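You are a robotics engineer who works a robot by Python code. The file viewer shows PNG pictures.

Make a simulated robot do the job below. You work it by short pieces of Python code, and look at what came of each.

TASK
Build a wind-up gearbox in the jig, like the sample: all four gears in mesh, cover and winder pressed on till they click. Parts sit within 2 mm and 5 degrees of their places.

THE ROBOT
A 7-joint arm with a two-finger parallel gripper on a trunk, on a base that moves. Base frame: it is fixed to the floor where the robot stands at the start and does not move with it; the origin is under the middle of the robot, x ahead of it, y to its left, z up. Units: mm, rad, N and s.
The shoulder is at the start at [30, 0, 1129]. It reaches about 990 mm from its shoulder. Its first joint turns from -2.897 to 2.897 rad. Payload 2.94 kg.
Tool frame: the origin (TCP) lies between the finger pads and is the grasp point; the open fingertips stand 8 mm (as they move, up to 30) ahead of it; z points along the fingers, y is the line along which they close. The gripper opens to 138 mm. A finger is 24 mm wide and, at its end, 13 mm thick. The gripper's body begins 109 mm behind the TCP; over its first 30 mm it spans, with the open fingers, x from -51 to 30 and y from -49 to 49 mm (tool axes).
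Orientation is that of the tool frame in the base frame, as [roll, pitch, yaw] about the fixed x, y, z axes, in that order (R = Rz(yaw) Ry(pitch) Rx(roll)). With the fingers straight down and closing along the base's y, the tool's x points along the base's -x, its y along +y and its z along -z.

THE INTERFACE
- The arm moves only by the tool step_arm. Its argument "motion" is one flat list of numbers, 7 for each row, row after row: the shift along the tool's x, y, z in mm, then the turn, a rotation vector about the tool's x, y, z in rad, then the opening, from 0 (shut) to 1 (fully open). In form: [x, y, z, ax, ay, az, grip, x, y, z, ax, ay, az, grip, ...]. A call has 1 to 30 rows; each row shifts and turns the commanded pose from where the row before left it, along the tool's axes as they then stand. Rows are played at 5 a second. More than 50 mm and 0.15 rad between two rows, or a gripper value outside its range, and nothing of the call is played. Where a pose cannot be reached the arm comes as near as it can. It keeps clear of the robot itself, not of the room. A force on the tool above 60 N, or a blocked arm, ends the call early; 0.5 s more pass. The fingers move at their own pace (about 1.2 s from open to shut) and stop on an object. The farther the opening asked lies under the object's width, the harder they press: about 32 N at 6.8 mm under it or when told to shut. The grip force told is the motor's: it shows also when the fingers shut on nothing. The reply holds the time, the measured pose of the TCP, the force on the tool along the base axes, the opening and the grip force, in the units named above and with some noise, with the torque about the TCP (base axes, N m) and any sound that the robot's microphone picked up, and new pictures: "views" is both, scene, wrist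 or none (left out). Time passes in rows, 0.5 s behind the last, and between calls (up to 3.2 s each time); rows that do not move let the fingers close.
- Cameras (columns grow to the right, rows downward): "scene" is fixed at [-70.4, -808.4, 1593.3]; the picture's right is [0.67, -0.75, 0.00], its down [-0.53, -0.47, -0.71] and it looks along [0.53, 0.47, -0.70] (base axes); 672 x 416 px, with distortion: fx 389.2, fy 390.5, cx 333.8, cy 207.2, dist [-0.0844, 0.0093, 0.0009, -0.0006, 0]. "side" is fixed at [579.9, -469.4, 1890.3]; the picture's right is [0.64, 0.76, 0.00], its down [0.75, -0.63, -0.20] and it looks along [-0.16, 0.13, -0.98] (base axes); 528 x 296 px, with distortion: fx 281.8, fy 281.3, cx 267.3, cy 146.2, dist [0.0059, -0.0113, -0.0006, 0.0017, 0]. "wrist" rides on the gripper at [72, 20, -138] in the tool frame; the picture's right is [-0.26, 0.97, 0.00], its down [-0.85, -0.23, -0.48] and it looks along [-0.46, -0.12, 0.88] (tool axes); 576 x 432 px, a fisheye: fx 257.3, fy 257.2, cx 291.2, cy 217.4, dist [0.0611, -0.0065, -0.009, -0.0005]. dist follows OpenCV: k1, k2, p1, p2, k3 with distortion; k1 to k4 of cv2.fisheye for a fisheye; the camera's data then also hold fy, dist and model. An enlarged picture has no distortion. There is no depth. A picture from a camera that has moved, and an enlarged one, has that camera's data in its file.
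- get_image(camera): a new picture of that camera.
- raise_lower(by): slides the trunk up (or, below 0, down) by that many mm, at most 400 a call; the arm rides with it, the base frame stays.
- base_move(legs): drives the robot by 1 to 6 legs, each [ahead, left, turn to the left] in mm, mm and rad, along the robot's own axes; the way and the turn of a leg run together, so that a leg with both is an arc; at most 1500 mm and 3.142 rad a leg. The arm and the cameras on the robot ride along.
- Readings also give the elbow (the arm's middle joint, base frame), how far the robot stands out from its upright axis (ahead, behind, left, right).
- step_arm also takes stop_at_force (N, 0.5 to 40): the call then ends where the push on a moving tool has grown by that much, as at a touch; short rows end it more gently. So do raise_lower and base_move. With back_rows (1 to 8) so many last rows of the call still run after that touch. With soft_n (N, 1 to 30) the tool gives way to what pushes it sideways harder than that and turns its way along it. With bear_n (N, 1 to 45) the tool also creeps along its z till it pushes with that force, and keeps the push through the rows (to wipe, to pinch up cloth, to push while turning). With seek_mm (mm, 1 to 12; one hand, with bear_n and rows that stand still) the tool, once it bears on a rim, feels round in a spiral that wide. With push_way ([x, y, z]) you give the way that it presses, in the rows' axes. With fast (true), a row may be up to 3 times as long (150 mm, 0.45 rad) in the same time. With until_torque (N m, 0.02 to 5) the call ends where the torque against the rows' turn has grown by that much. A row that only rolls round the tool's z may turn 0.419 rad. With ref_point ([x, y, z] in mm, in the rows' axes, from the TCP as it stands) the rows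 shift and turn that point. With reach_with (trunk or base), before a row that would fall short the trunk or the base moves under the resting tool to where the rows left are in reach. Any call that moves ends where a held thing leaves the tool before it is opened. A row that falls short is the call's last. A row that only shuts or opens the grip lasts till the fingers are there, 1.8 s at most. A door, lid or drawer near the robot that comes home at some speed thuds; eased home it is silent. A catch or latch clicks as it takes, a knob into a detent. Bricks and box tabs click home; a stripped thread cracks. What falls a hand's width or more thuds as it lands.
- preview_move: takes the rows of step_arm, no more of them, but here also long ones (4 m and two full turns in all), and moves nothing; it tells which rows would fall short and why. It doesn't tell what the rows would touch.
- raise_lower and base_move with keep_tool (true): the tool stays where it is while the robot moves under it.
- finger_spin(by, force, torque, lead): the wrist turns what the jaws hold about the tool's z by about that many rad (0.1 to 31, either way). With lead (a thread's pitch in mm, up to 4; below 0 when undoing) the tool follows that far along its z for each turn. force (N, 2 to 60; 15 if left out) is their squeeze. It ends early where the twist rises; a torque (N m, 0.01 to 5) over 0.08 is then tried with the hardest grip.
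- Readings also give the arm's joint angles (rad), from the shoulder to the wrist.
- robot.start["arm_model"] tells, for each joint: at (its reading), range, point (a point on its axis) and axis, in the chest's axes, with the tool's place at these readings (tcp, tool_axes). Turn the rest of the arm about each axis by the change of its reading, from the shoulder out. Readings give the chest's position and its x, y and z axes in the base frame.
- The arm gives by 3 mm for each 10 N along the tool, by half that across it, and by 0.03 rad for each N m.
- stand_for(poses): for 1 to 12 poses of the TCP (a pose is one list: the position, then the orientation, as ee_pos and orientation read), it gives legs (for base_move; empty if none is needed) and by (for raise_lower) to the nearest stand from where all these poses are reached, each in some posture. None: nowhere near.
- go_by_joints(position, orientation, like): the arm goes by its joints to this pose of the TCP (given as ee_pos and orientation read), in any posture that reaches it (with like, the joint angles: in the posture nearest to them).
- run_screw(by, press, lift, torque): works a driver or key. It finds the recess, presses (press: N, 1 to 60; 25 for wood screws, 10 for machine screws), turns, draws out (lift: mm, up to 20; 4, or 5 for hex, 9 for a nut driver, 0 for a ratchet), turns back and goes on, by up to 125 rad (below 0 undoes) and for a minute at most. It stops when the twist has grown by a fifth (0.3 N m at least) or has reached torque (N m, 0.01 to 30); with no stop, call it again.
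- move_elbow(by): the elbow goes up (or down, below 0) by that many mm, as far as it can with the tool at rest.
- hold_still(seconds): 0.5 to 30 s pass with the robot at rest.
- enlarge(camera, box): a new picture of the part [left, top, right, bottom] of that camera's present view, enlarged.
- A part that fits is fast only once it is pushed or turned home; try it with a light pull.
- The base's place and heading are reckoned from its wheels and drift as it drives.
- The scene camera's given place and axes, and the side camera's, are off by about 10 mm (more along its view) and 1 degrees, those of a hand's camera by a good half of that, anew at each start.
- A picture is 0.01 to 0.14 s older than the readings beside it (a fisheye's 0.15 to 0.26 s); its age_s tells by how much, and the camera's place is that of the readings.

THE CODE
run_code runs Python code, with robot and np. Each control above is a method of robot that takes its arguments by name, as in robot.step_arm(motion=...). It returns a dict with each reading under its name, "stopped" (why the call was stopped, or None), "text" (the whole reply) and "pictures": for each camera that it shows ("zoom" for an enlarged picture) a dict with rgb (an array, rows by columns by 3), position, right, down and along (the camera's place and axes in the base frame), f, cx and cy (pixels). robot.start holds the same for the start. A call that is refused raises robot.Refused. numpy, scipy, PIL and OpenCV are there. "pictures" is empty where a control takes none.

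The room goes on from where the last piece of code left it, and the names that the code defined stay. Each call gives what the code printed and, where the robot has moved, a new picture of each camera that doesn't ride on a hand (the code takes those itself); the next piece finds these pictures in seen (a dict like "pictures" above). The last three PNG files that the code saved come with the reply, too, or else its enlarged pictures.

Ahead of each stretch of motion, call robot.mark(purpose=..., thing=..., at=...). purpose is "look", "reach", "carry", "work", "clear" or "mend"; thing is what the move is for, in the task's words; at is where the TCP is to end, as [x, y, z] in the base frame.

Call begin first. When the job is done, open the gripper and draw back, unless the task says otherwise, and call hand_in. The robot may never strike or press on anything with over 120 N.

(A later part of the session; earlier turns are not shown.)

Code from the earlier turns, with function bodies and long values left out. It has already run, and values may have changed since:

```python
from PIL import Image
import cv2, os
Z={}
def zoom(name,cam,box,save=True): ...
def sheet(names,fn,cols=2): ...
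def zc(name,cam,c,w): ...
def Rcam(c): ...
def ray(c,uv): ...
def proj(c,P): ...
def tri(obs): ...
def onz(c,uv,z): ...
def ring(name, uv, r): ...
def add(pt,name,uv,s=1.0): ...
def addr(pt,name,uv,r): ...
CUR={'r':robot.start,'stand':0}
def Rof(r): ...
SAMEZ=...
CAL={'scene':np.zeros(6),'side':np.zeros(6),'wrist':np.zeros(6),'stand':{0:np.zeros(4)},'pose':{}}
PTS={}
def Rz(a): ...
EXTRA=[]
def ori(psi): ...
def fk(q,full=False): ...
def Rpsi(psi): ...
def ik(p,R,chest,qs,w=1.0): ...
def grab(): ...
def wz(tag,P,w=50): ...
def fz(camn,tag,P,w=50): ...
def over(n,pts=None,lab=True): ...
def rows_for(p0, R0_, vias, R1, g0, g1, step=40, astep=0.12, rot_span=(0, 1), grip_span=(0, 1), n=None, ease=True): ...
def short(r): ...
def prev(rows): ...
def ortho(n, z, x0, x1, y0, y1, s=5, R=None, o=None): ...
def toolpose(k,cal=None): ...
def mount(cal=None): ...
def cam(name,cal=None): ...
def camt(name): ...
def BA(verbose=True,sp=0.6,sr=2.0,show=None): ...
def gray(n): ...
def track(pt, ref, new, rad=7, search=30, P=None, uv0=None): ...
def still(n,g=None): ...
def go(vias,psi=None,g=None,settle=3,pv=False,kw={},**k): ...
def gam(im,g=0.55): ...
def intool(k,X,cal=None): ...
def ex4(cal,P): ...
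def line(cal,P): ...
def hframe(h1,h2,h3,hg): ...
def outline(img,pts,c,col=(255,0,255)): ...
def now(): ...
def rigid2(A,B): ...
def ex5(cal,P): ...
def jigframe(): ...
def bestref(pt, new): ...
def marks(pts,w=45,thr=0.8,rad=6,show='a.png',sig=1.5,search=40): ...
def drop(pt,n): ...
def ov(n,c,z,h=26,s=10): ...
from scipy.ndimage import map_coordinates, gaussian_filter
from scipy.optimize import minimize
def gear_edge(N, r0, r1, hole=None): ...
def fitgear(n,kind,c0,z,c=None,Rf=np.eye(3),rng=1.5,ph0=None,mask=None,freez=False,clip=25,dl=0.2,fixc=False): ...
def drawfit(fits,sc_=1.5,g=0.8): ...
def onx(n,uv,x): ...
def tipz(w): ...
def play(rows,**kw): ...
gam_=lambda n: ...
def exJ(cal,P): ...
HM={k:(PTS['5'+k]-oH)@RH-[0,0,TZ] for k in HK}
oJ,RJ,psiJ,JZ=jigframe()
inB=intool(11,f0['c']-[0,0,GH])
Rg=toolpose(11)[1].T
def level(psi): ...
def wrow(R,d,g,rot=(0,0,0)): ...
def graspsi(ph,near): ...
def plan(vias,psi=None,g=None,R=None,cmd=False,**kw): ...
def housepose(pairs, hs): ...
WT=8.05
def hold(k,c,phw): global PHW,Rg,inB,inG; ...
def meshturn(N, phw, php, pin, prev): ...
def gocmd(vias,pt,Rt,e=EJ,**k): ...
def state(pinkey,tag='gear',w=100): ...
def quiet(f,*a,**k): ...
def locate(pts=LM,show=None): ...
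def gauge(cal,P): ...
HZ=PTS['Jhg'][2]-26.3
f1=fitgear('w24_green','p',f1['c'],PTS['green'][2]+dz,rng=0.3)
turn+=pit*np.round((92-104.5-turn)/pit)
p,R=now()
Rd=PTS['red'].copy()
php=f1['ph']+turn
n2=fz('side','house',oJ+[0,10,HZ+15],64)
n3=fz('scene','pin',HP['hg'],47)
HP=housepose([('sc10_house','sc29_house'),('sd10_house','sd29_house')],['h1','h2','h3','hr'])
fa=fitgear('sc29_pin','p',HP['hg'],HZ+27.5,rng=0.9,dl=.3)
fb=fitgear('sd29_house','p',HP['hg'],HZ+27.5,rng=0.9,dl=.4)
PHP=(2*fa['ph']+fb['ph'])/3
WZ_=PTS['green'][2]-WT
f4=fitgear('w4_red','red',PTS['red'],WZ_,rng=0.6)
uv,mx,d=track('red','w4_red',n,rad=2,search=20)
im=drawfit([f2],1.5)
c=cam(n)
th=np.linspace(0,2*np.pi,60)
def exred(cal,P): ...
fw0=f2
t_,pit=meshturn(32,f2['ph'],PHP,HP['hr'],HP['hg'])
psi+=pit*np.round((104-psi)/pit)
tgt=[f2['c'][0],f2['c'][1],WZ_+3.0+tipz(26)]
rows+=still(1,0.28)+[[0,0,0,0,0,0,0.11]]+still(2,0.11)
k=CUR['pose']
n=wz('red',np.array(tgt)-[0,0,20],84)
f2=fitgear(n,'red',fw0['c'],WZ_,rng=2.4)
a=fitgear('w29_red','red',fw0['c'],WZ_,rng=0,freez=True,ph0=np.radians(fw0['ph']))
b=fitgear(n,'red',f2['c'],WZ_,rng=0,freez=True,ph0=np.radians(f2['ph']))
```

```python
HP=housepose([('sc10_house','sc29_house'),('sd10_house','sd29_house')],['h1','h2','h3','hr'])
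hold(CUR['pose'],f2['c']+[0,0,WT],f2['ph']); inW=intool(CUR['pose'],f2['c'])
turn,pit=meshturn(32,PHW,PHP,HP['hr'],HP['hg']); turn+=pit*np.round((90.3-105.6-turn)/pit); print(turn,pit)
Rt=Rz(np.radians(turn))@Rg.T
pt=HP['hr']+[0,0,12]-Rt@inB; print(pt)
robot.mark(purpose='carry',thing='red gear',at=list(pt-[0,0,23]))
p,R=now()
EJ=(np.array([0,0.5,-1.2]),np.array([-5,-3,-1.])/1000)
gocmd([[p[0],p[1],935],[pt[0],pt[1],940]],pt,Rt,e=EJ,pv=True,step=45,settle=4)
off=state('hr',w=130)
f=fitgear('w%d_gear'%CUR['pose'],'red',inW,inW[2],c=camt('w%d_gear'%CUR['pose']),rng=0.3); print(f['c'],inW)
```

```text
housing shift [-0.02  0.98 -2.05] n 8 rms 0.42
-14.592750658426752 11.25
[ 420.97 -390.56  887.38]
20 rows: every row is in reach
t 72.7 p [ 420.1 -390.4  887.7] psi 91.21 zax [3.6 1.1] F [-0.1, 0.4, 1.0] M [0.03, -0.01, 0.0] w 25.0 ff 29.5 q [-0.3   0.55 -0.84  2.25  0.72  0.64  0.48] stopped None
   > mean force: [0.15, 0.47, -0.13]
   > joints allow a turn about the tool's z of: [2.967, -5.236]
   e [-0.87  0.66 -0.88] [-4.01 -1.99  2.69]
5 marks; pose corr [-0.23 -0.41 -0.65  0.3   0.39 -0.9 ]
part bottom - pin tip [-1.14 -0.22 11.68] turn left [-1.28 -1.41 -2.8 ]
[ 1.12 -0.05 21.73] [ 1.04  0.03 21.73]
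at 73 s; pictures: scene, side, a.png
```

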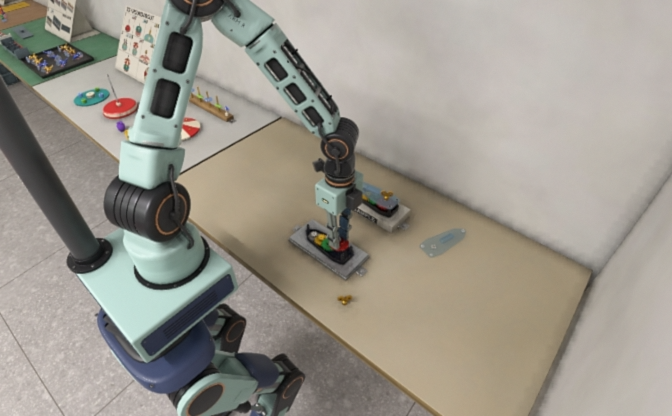

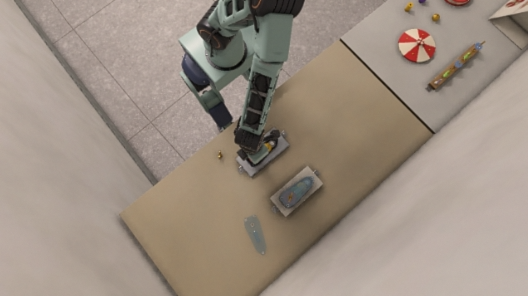

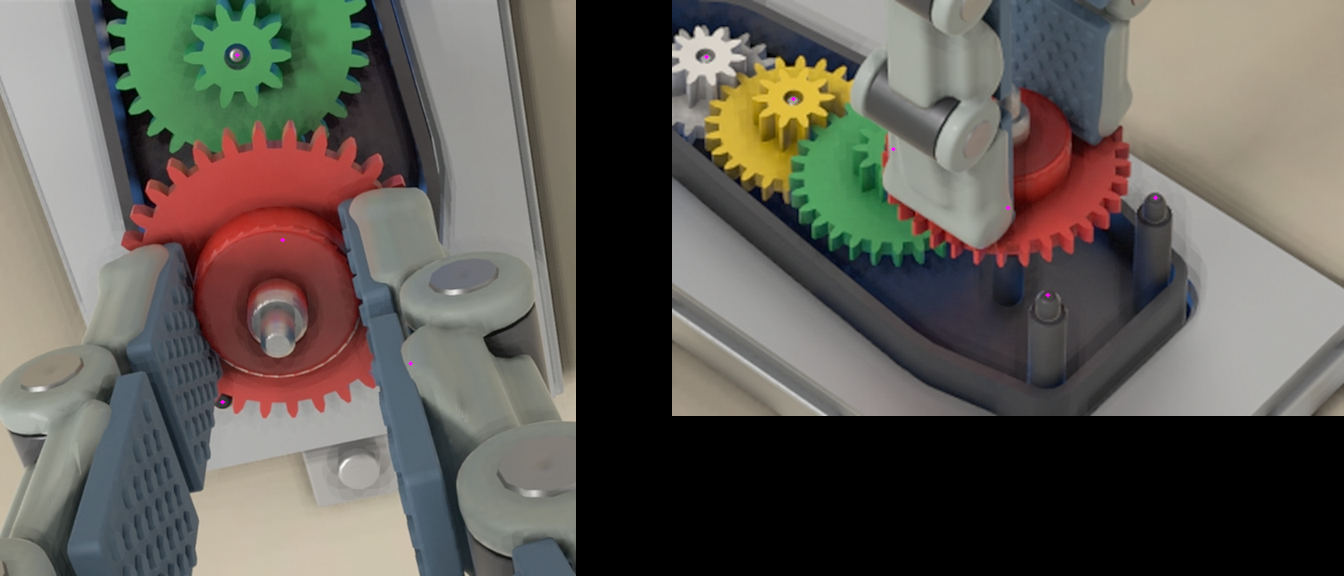

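```python
p,R=now(); g=CUR['g']
play([wrow(R,[0.85,0.3,-4.5],g,R.T@np.array([0,0,-.002])),wrow(R,[0,0,-3.8],g)]+still(2))
off=state('hr',w=130)
if np.hypot(*off[:2])<0.8:
    p,R=now(); D=off[2]+11.3
    r=play([wrow(R,[-0.5*off[0],-0.5*off[1],-D/8],g)]+[wrow(R,[0,0,-D/8],g)]*7+still(2),stop_at_force=6)
    off=state('hr',w=130)
```

```text
t 73.6 p [ 422.5 -390.3  879.3] psi 91.21 zax [3.6 1.1] F [1.0, -0.2, 0.2] M [0.02, -0.02, -0.01] w 25.0 ff 29.1 q [-0.28  0.56 -0.82  2.24  0.74  0.62  0.47] stopped None
   > mean force: [-0.29, -0.06, 0.02]
   > joints allow a turn about the tool's z of: [2.967, -5.236]
   e [ 0.69  0.43 -0.98] [-4.01 -1.99  4.69]
5 marks; pose corr [-0.45  0.26 -0.03  0.34  0.38 -0.69]
part bottom - pin tip [1.03 0.55 3.89] turn left [-1.32 -1.4  -3.  ]
at 74 s; pictures: scene, side, a.png
```

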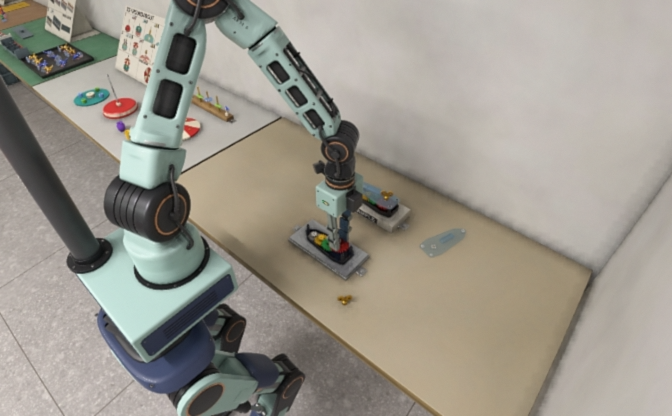

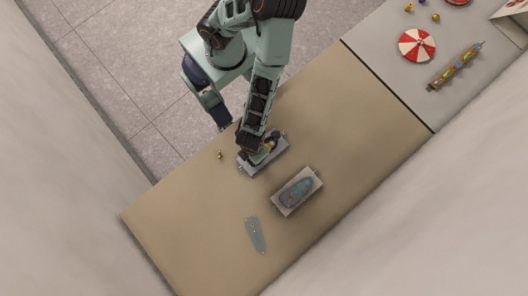

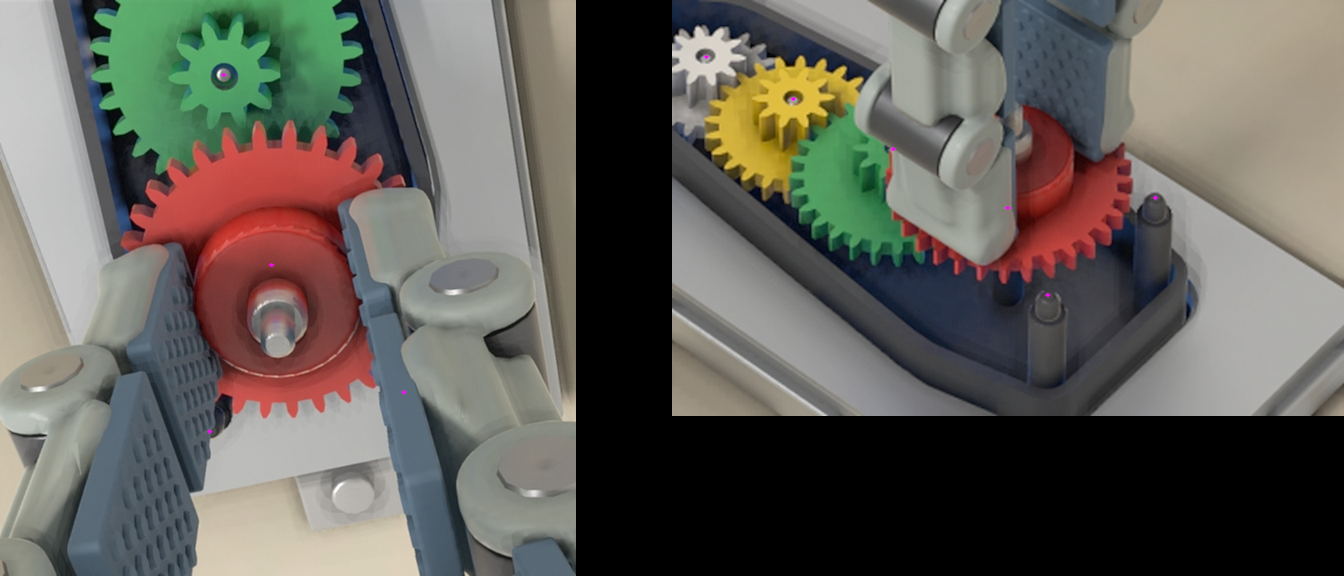

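```python
p,R=now(); g=CUR['g']
play([wrow(R,[-0.55,-0.25,-2.2],g)]+still(2))
off=state('hr',w=130)
if np.hypot(*off[:2])<0.9:
    p,R=now(); D=off[2]+11.3
    r=play([wrow(R,[-0.4*off[0],-0.4*off[1],-D/8],g)]+[wrow(R,[0,0,-D/8],g)]*7+still(2),stop_at_force=6)
    off=state('hr',w=130)
```

```text
t 74.3 p [ 421.4 -389.4  876.8] psi 91.21 zax [3.6 1.1] F [0.5, -0.7, -0.4] M [0.03, 0.0, -0.01] w 25.0 ff 29.5 q [-0.28  0.57 -0.81  2.24  0.75  0.62  0.46] stopped None
   > mean force: [0.3, -0.11, -0.36]
   > joints allow a turn about the tool's z of: [2.967, -5.236]
   e [ 0.14  1.57 -1.28] [-4.01 -1.99  4.69]
5 marks; pose corr [ 0.53 -0.7  -0.2   0.41  0.21 -0.65]
part bottom - pin tip [0.92 0.49 1.22] turn left [-1.39 -1.23 -3.04]
at 74 s; pictures: scene, side, a.png
```

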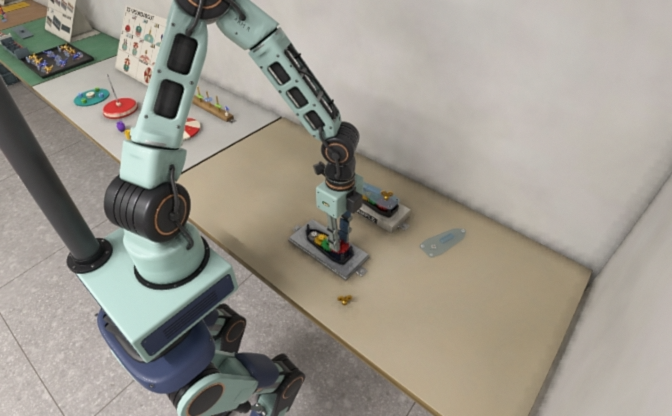

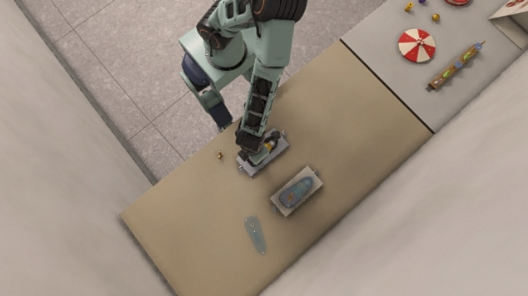

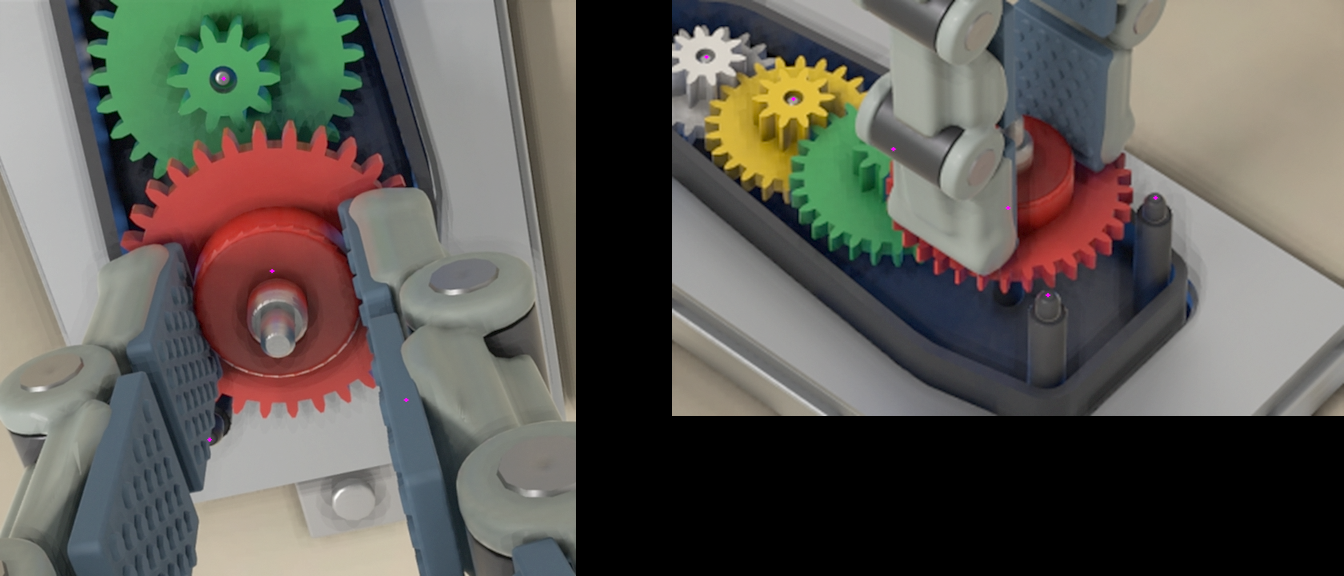

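```python
p,R=now(); g=CUR['g']; D=off[2]+11.3-0.4
r=play([wrow(R,[-0.75,-0.4,-0.4],g)]+[wrow(R,[0,0,-D/8],g)]*8+still(2),stop_at_force=6)
off=state('hr',w=130)
```

```text
t 76.7 p [ 422.6 -390.1  865.2] psi 91.21 zax [ 3.6 -0.9] F [-0.3, -2.6, 0.6] M [-0.03, 0.0, -0.03] w 25.0 ff 29.6 q [-0.25  0.59 -0.77  2.25  0.78  0.59  0.43] stopped None
   > mean force: [-0.53, -2.24, 0.55]
   > joints allow a turn about the tool's z of: [2.967, -5.236]
   e [ 2.12  1.22 -0.35] [-6.01 -2.03  4.7 ]
4 marks; pose corr [-0.94 -0.41 -0.82  0.41  0.84 -1.34]
part bottom - pin tip [  0.63   0.03 -11.  ] turn left [ 0.6  -1.82 -2.35]
at 77 s; pictures: scene, side, a.png
```

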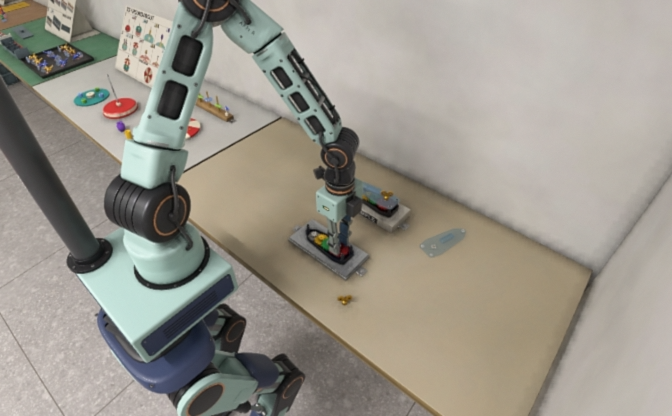

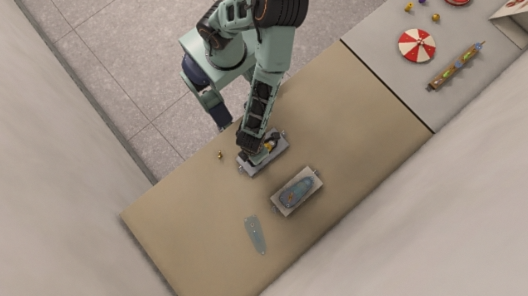

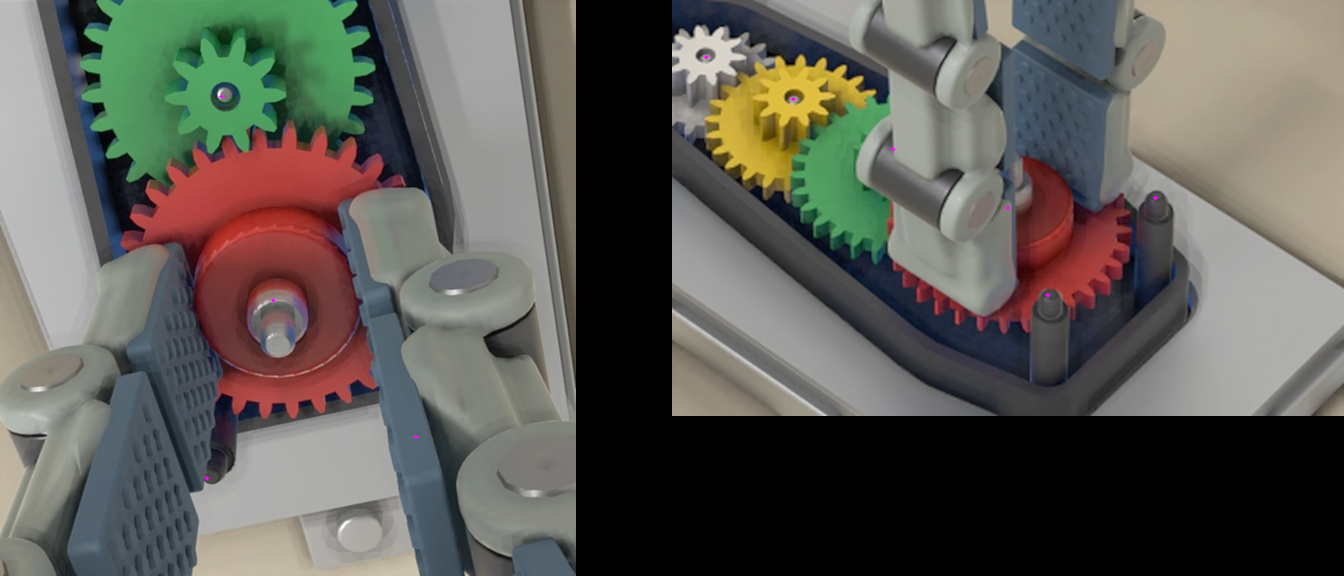

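```python
def cframe(P):
    u=P['c1'][:2]-(P['c2'][:2]+P['c3'][:2])/2; a=np.arctan2(u[1],u[0]); R=Rz(a)
    return P['c0']*[1,1,0]+R@[31.26,0,0],R,np.degrees(a)
oC,RC,psiC=cframe(PTS); CZ=PTS['c0'][2]
CM={k:(PTS[k]-oC)@RC-[0,0,CZ] for k in ['c0','c1','c2','c3']}; print(oC,psiC,CZ,CM,HM)
# handle corners, top face
for nm,ob in [('a',[('w1_cov',(271,254)),('w3_cov',None),('sd_cover',(247,125)),('sc_cover',(301,190))])]: pass
ims=[gam(ortho(n,CZ+10,-70,90,-34,34,6,RC,oC),1.3) for n in ['sd_cover','w3_cov','sc_cover','w1_cov']]
Image.fromarray(np.vstack(ims)).save('a.png')
```

```text
[ 639.39 -567.54    0.  ] -17.783237957951144 811.5983043088621 {'c0': array([-31.26,  -0.  ,   0.  ]), 'c1': array([76.24,  0.05, -0.05]), 'c2': array([-55.63,  17.03,  -0.04]), 'c3': array([-55.64, -16.93,  -0.02])} {'h1': array([75.64,  0.01, 38.48]), 'h2': array([-56.23, -16.95,  38.52]), 'h3': array([-56.02,  16.96,  38.5 ]), 'hw': array([53.73, -0.02, 16.43]), 'hy': array([28.34, -0.04, 21.33]), 'hg': array([ 0. ,  0. , 26.3]), 'hr': array([-31.26,  -0.08,  31.26])}
at 77 s; pictures: a.png
```

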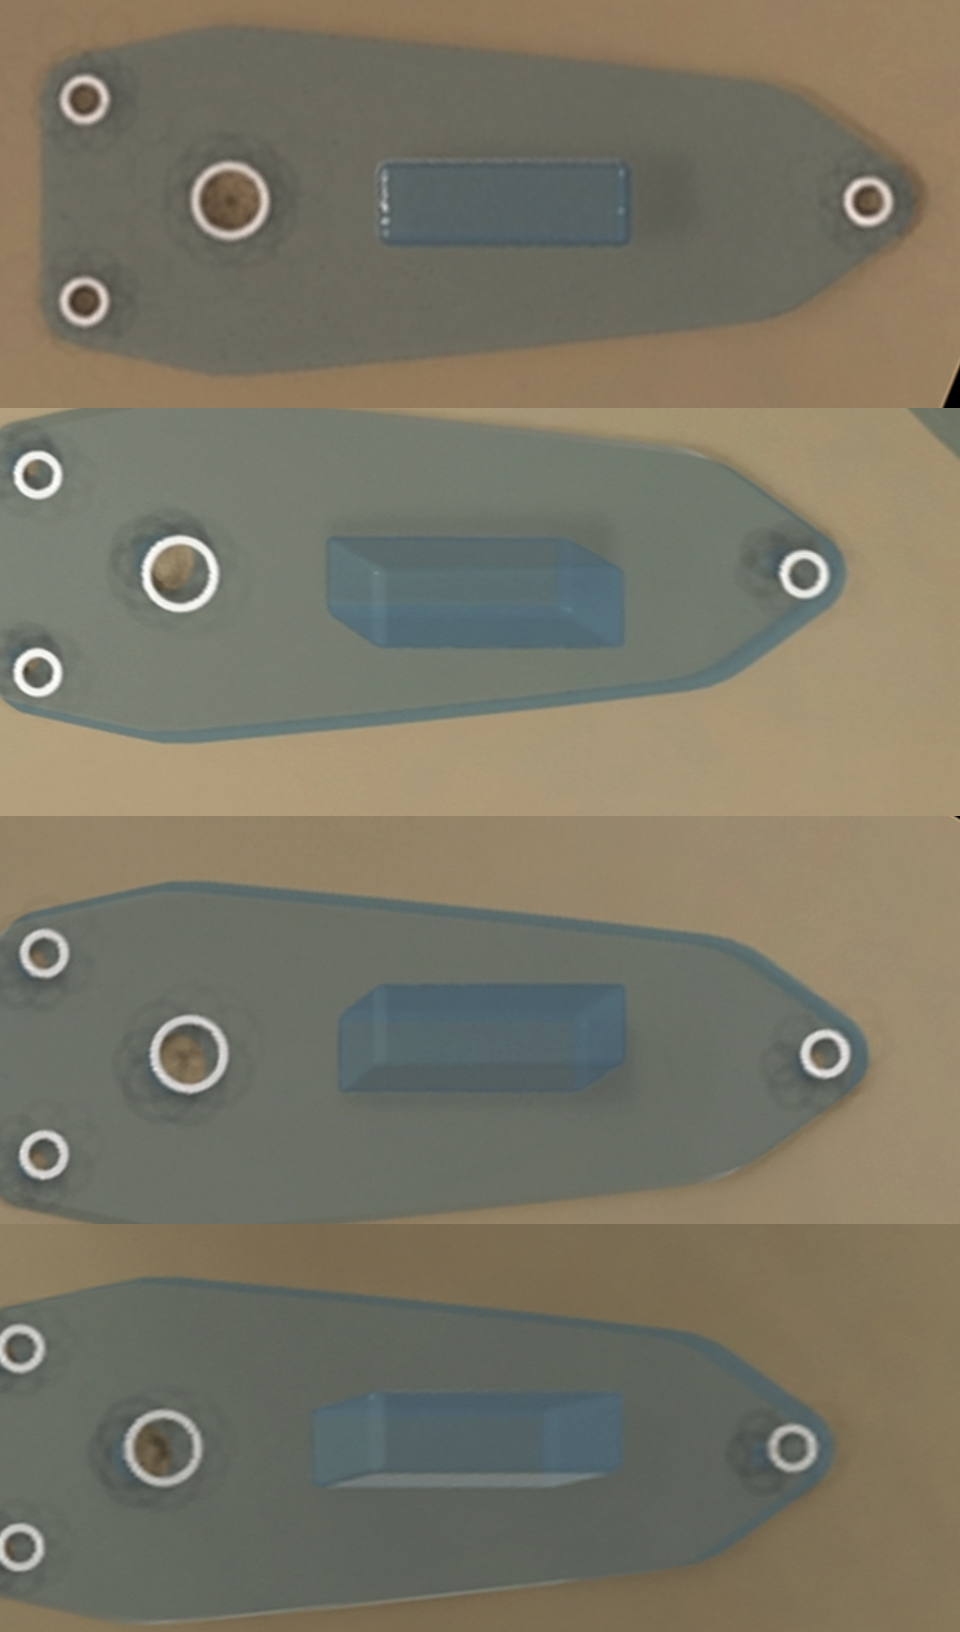

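```python
p,R=now(); Cg=oC+RC@[5,0,0]; psi=psiC+180
robot.mark(purpose='clear',thing='red gear',at=list(p+[0,0,40]))
play([[0,0,0,0,0,0,0.24],[0,0,0,0,0,0,0.24],[0,0,-6,0,0,0,0.24],[0,0,-14,0,0,0,0.24],[0,0,-22,0,0,0,0.24]])
robot.mark(purpose='reach',thing='cover',at=[Cg[0],Cg[1],CZ+23])
go([[p[0]+15,p[1]-20,935],[Cg[0],Cg[1],935],[Cg[0],Cg[1],864]],psi=psi,g=0.22,pv=True,step=45,cmd=True,rot_span=(0,0.85),settle=4)
grab(); k=CUR['pose']
Image.fromarray(Z['w%d_full'%k]['rgb']).resize((1152,864)).save('w.png')
n=fz('scene','house',oJ+[0,10,HZ+15],70);n2=fz('side','house',oJ+[0,10,HZ+15],64);n3=fz('scene','pin',HP['hr'],47)
sheet([gam(Z[k]['rgb'],.7) for k in (n,n2,n3)],'a.png');print(n,n2,n3)
```

```text
t 78.4 p [ 420.5 -390.6  904.4] psi 91.16 zax [5.6 1.1] F [0.4, 0.5, 0.4] M [0.01, 0.03, 0.0] w 33.6 ff 0.0 q [-0.35  0.5  -0.89  2.24  0.65  0.67  0.54] stopped None
   > joints allow a turn about the tool's z of: [2.967, -5.061]
   e [ 0.09  0.93 -3.15] [-3.98 -3.99  3.69]
18 rows: every row is in reach
t 82.1 p [ 643.8 -567.8  864.8] psi 162.26 zax [  4.  -10.3] F [-0.2, -0.4, -1.0] M [-0.01, 0.0, -0.01] w 30.3 ff 0.0 q [ 0.29  1.09 -0.49  1.07  0.49  1.08 -0.46] stopped None
   > mean force: [0.18, -0.08, 0.09]
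   > joints allow a turn about the tool's z of: [3.665, -3.142]
   e [-0.35  1.27  0.8 ] [-10.32  -4.05   0.75]
sc36_house sd36_house sc36_pin
at 82 s; pictures: scene, side, w.png, a.png
```

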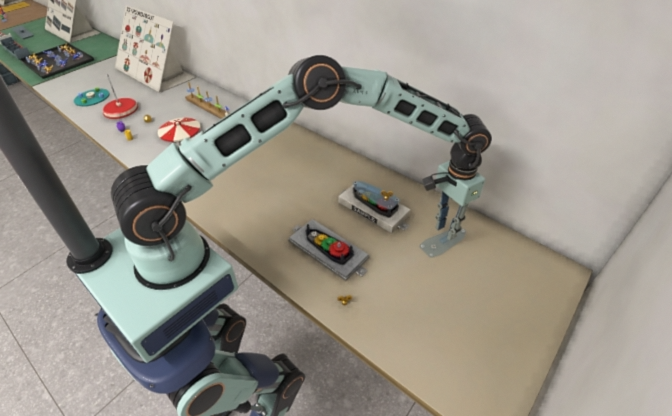

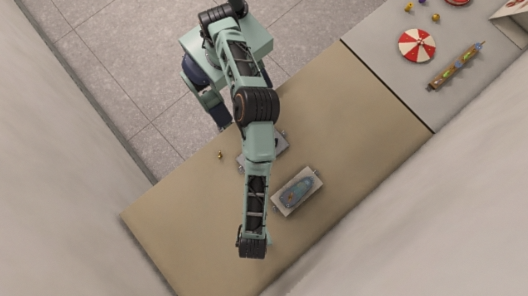

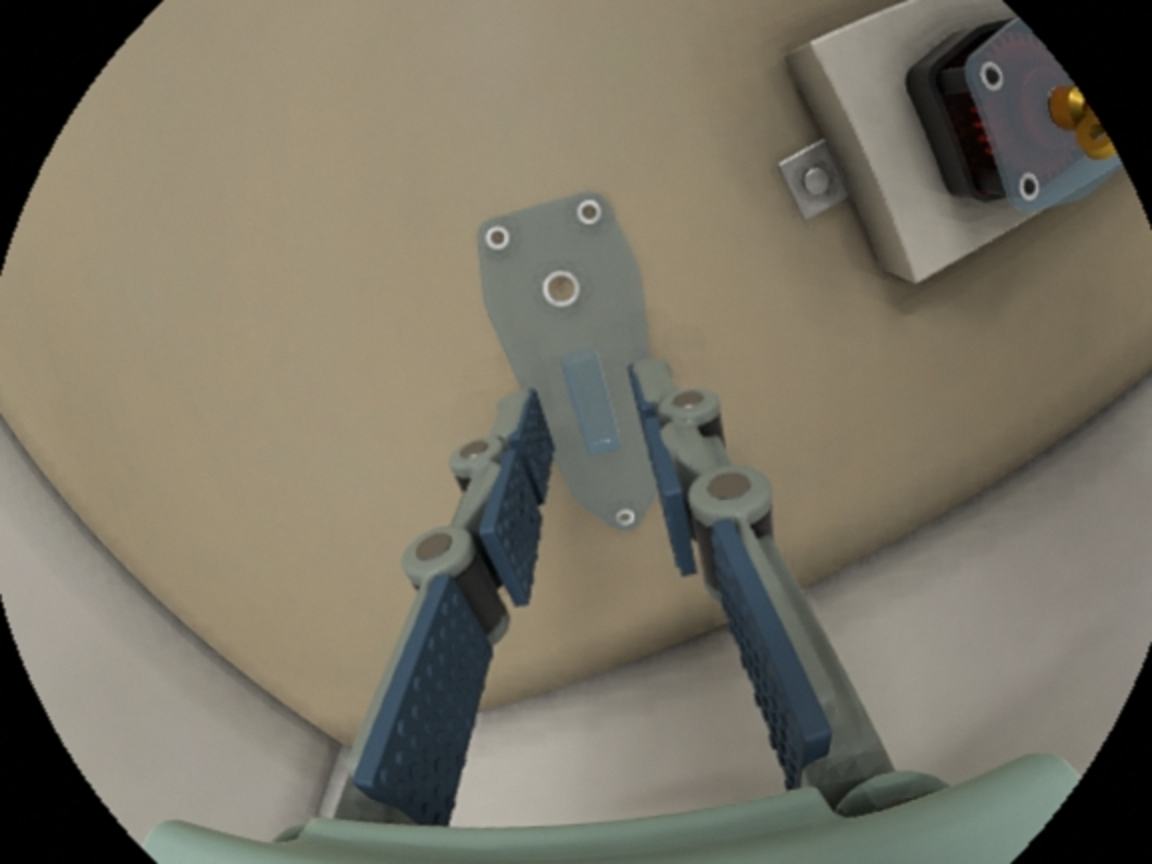

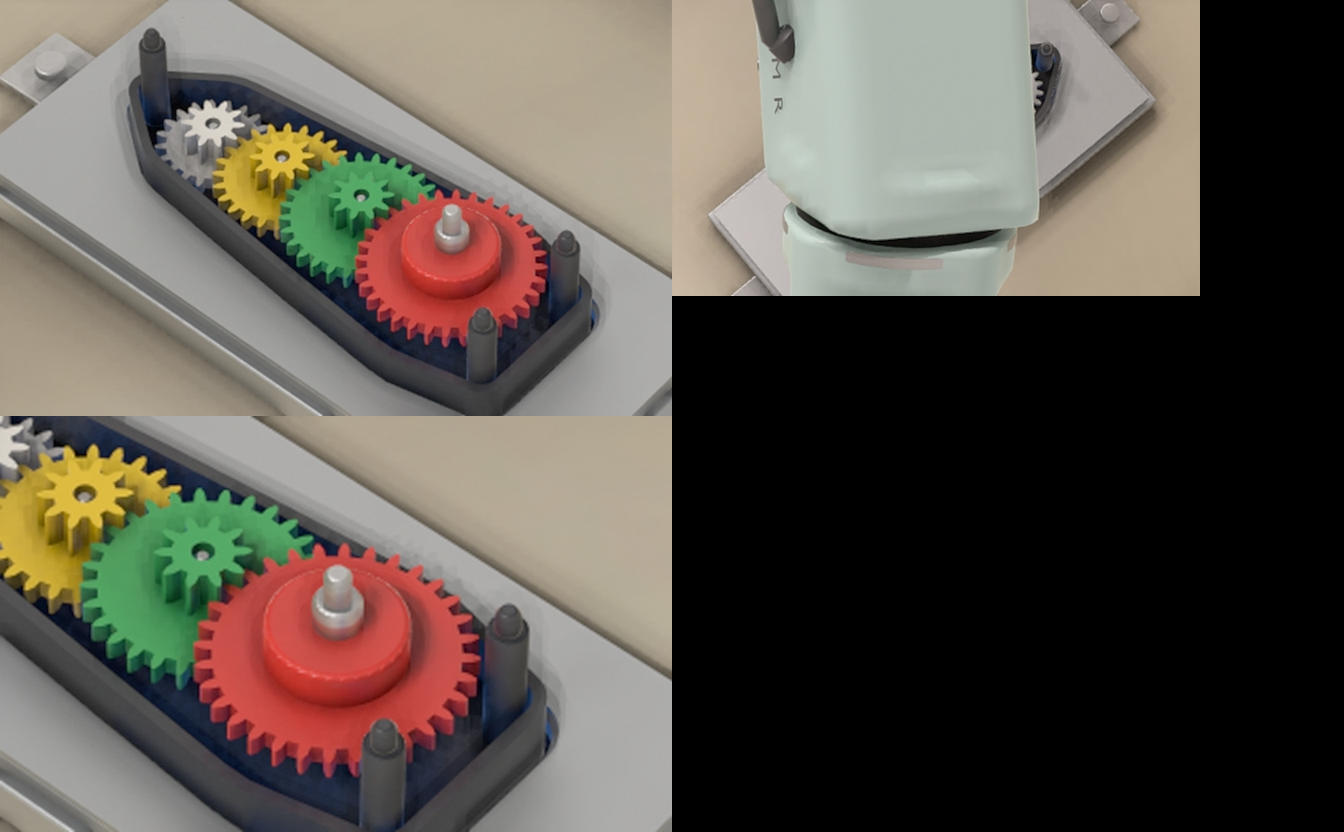

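```python
HP=housepose([('sc10_house','sc36_house')],['h1','h2','h3'])
fa=fitgear('sc36_pin','red',HP['hr'],HZ+24.3,rng=0.9,dl=.3); o,d=ray(cam('sc36_pin'),fa['uvc']); s=((HP['hr']-o)[:2]@d[:2])/(d[:2]@d[:2]); print('red wheel top over housing bottom',(o+s*d)[2]-HZ,fa['score'])
def fitring(n,c0,z,c=None,rin=2.75,rout=4.0,rng=1.5,mask=None):
    c=c or cam(n); im=gaussian_filter(Z[n]['rgb'].astype(float).min(2),0.6); th=np.arange(0,2*np.pi,0.08); U=np.c_[np.cos(th),np.sin(th)]
    def S(p,r):
        uv=proj(c,np.c_[p[:2]+r*U,np.full(len(U),z)]); return map_coordinates(im,[uv[:,1],uv[:,0]],order=1,mode='nearest')
    def sc_(p):
        ro=rout+(p[2] if len(p)>2 else 0); ri=rin+(p[3] if len(p)>2 else 0)
        return -(np.tanh((S(p,ro-.15)-S(p,ro+.15))/70).mean()+0.7*np.tanh((S(p,ri+.15)-S(p,ri-.15))/70).mean())
    g=np.arange(-rng,rng+.01,0.25); _,dx,dy=min((sc_(np.array([c0[0]+dx,c0[1]+dy])),dx,dy) for dx in g for dy in g)
    p0=np.array([c0[0]+dx,c0[1]+dy,0,0]); s=minimize(lambda v:sc_(p0+v*.15),np.zeros(4),method='Nelder-Mead',options={'initial_simplex':np.vstack([np.zeros(4),np.eye(4)]),'xatol':.02,'fatol':1e-5}); p=p0+s.x*.15
    P=np.array([p[0],p[1],z]); return dict(c=P,ph=0,score=-s.fun,r=(rin+p[3],rout+p[2]),uvc=proj(c,P)[0],uv=proj(c,np.vstack([np.c_[p[:2]+r*U,np.full(len(U),z)] for r in (rin+p[3],rout+p[2])])),n=n)
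RR={'c0':(5.1,6.4),'c1':(2.75,4),'c2':(2.75,4),'c3':(2.75,4)}
ims=[]
for q in RR:
    n=wz(q,PTS[q],45); f=fitring(n,PTS[q],PTS[q][2],rin=RR[q][0],rout=RR[q][1],rng=2.5); print(f['r']); add(q,n,f['uvc'],1); ims.append(drawfit([f],1))
marks(['sA','s2','s3'],show=None,thr=0.85); BA(False); print(CAL['pose'][CUR['pose']])
oC,RC,psiC=cframe(PTS); CZ=PTS['c0'][2]; CM={k:(PTS[k]-oC)@RC-[0,0,CZ] for k in RR}; print(oC,psiC,CZ,CM,now()[0])
sheet(ims,'a.png')
```

```text
housing shift [0.17 1.09 0.7 ] n 2 rms 0.03
red wheel top over housing bottom 23.31838356287585 0.7069703611643147
(np.float64(5.152593755657131), np.float64(6.545116477224373))
w36_c0 [ 609.65 -559.12  811.6 ] phase 0.00 score 1.57
(np.float64(2.6646220815687447), np.float64(4.130984810413816))
w36_c1 [ 712.4  -592.19  811.55] phase 0.00 score 1.33
(np.float64(2.6886892626981154), np.float64(4.0873489787836474))
w36_c2 [ 591.49 -535.35  811.56] phase 0.00 score 1.59
(np.float64(2.7169727729218534), np.float64(4.0929021356906965))
w36_c3 [ 581.04 -567.83  811.57] phase 0.00 score 1.55
sA sd_smpA [259.11 326.83] 0.611 [-6.19 15.62]
s2 sc_smp [164.86 474.96] 0.897 [-2.9  2. ]
s3 sc_smp [234.39 325.94] 0.878 [-5.58  4.77]
[ 0.12  0.8  -0.64  0.83  0.28  0.62]
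[ 639.43 -567.77    0.  ] -17.80220023584762 811.6008987088824 {'c0': array([-31.26,  -0.  ,   0.  ]), 'c1': array([76.28,  0.05, -0.03]), 'c2': array([-55.68,  17.04,  -0.02]), 'c3': array([-55.68, -16.94,  -0.01])} [ 643.92 -567.    864.16]
at 82 s; pictures: a.png
```

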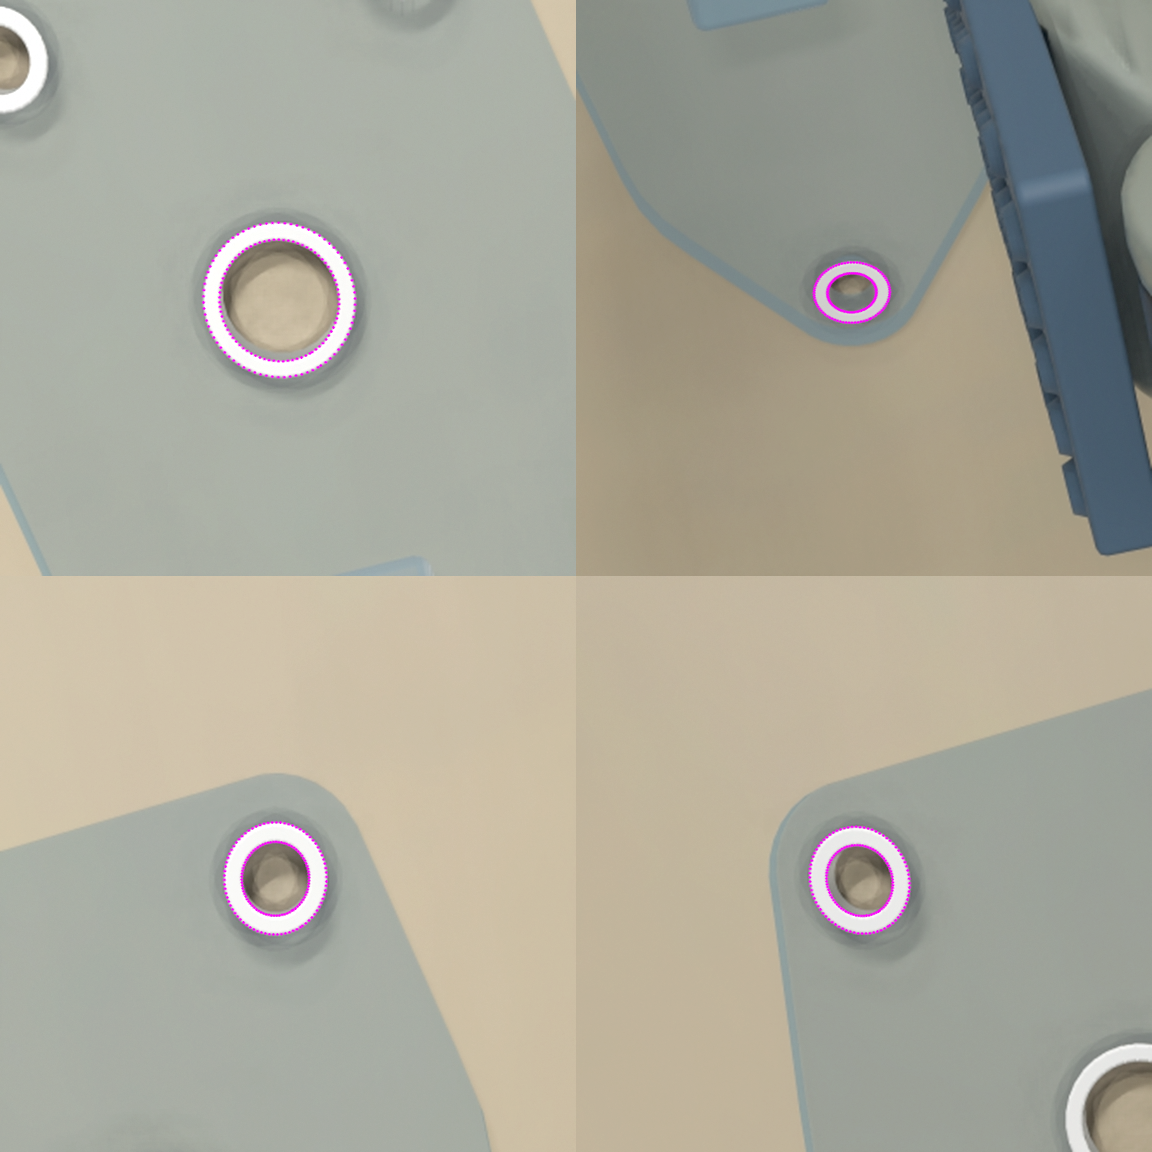

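```python
Cg=oC+RC@[5,0,0]; tgt=[Cg[0],Cg[1],CZ+3.7+tipz(14)]
rows=plan([tgt],psi=psiC+180,g=0.19,step=12)
rows+=still(1,0.19)+[[0,0,0,0,0,0,0.0]]+still(2,0.0)
play(rows); grab(); k=CUR['pose']; print(now()[0]-tgt)
marks(['sA','s2','s3'],show=None,thr=0.85); BA(False); print(CAL['pose'].get(k))
ims=[]; FR={}
for q in RR:
    n=wz(q,PTS[q],45); f=fitring(n,PTS[q],PTS[q][2],rin=RR[q][0],rout=RR[q][1],rng=3); print(f['r']); FR[q]=f; ims.append(drawfit([f],1))
sheet(ims,'a.png')
Image.fromarray(Z['w%d_full'%k]['rgb']).resize((1152,864)).save('w.png')
```

```text
t 84.3 p [ 641.9 -570.   835.5] psi 162.26 zax [ 0.8 -0.9] F [0.4, -0.5, -0.9] M [0.04, -0.03, -0.02] w 14.1 ff 32.1 q [ 0.31  1.14 -0.47  1.05  0.5   1.06 -0.47] stopped None
   > mean force: [0.04, -0.2, -0.07]
   > joints allow a turn about the tool's z of: [3.665, -3.142]
   e [-2.41  1.08  1.15] [-10.36  -4.55   2.49]
[-2.29 -0.71  0.97]
sA sc_smp [254.05 317.48] 0.672 [-7.76  4.47]
s2 w36_s2 [352.88 423.08] 0.94 [-3.2  -2.86]
s3 w36_s3 [393.13 499.01] 0.948 [-1.81 -2.3 ]
[ 0.34  0.04  0.21  0.34  0.19 -0.62]
(np.float64(5.135828638570737), np.float64(6.522753237603076))
w37_c0 [ 609.09 -559.25  811.6 ] phase 0.00 score 1.52
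(np.float64(2.5643519126065843), np.float64(4.075470459616759))
w37_c1 [ 711.4  -592.29  811.56] phase 0.00 score 0.67
(np.float64(2.690370739514835), np.float64(4.0697657344499145))
w37_c2 [ 590.99 -535.55  811.58] phase 0.00 score 1.57
(np.float64(2.716622507446674), np.float64(4.081660577820165))
w37_c3 [ 580.54 -567.94  811.59] phase 0.00 score 1.58
at 84 s; pictures: scene, side, a.png, w.png
```

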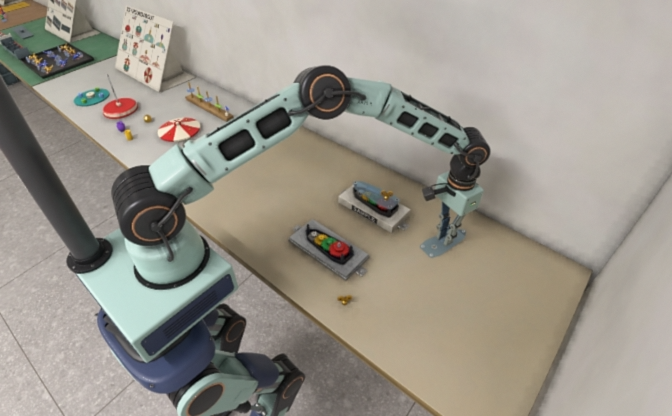

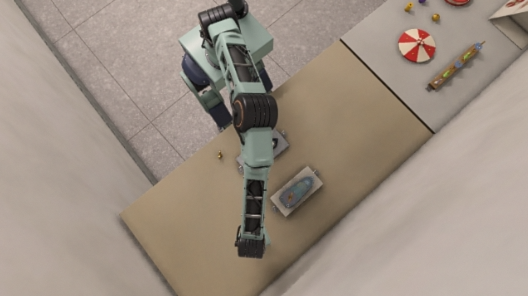

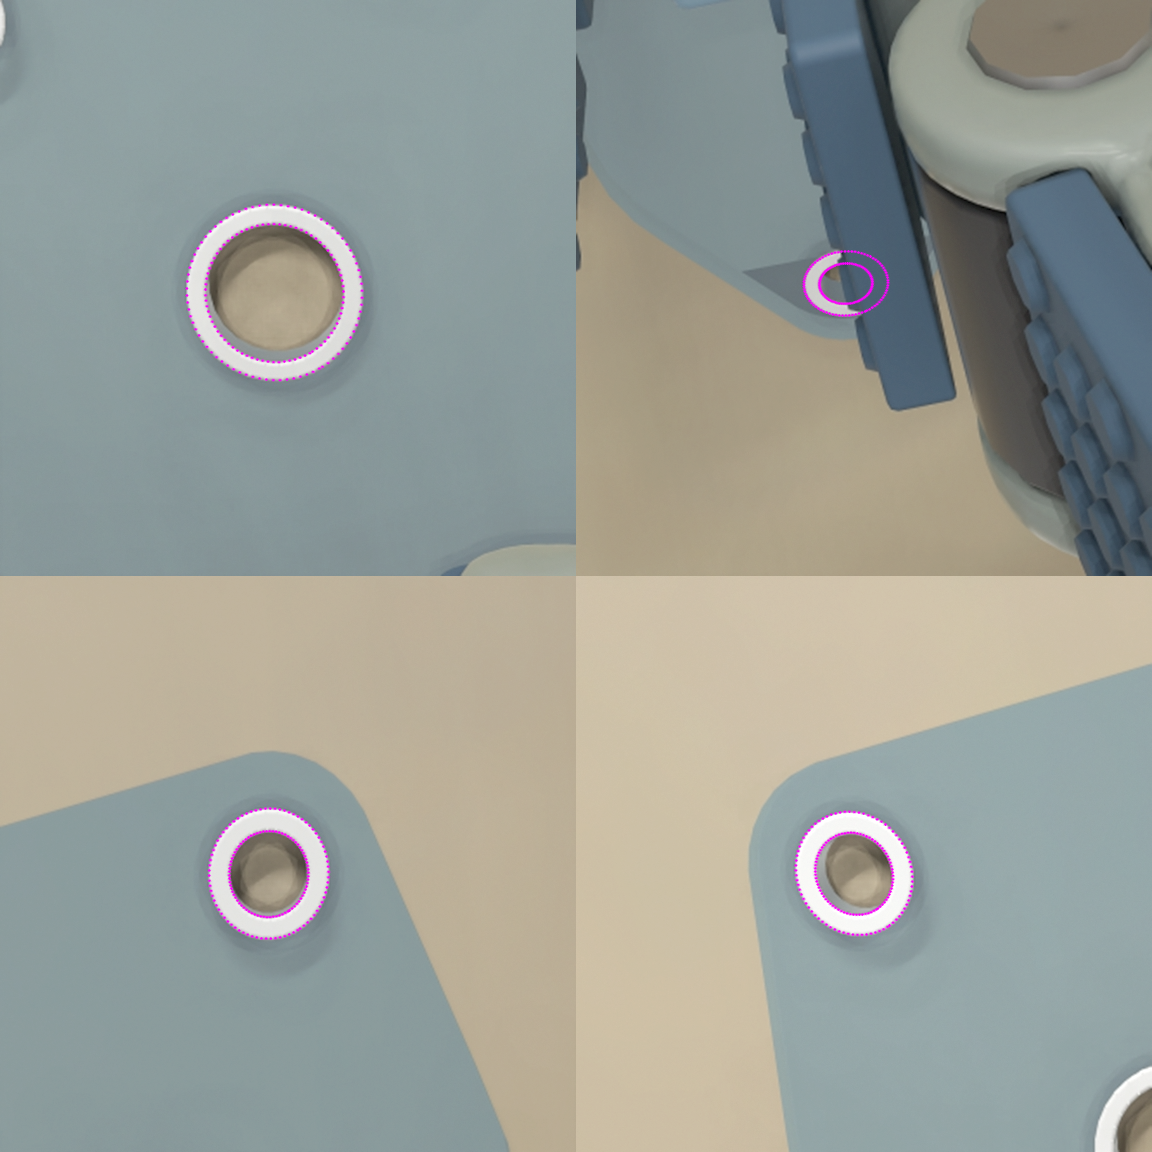

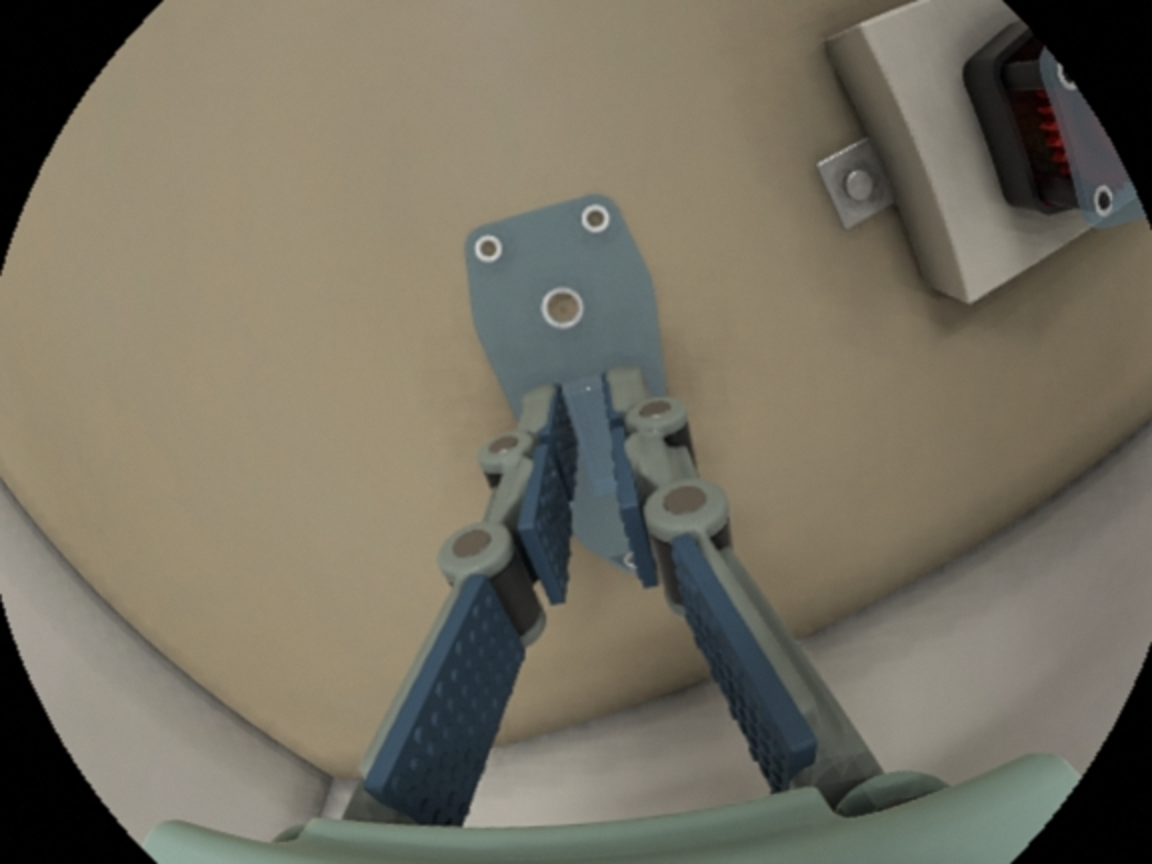

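```python
def fit2(A,B,w=None):
    # planar pose (origin, angle) that takes model points A onto B
    A=np.array(A)[:,:2];B=np.array(B)[:,:2]; th,res=rigid2(A,B); o=B.mean(0)-Rz(th)[:2,:2]@A.mean(0)
    return np.array([o[0],o[1],0]),Rz(th),np.degrees(th),res
oc,Rc,ac,res=fit2([CM[q] for q in RR],[FR[q]['c'] for q in RR]); print(oc,ac,res)
p,R=now(); inC=(R.T@(oc+[0,0,CZ]-p),R.T@Rc); print(inC[0],np.round(inC[1],4).tolist())
def covertarget(HP):
    o,Rh,a,res=fit2([CM['c1'],CM['c2'],CM['c3']],[HP['h1'],HP['h3'],HP['h2']]); return o,Rh,a
oT,RT,aT=covertarget(HP); print(oT,aT)
SZ=PTS['Jh1'][2]-1.5; print('seated ring top',SZ,'(sample:',PTS['s1'][2]-833.4+HZ+.4,')')
Rt=RT@inC[1].T; pt=oT+[0,0,874]-Rt@inC[0]
robot.mark(purpose='carry',thing='cover',at=list(pt-[0,0,19]))
EJ=(np.array([0,0.8,-0.8]),np.array([-5,-3,1.])/1000)
gocmd([[p[0],p[1],950],[pt[0],pt[1],955]],pt,Rt,e=EJ,pv=True,step=45,settle=4,rot_span=(0.12,0.85))
grab(); k=CUR['pose']
Image.fromarray(Z['w%d_full'%k]['rgb']).resize((1152,864)).save('w.png')
```

```text
[ 638.78 -568.89    0.  ] -17.89119222679229 [[ 0.06  0.03]
 [ 0.02 -0.02]
 [-0.04  0.02]
 [-0.04 -0.04]]
[ 3.64 -0.03 24.1 ] [[-1.0, -0.002, -0.0007], [-0.002, 1.0, -0.0003], [0.0007, -0.0003, -1.0]]
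[ 421.15 -358.62    0.  ] 90.43395543401468
seated ring top 854.3737603633597 (sample: 854.832991012656 )
26 rows: every row is in reach
t 89.6 p [ 421.  -353.3  895.5] psi 270.27 zax [0.6 4. ] F [0.2, -0.3, -1.1] M [0.0, 0.04, 0.01] w 14.1 ff 32.3 q [ 0.21  0.35 -0.14  2.28  0.1   0.52 -2.  ] stopped None
   > mean force: [0.08, -0.06, -0.08]
   > joints allow a turn about the tool's z of: [5.934, -2.094]
   e [-0.08  2.5  -3.41] [-1.72 -3.23 -3.83]
at 90 s; pictures: scene, side, w.png
```

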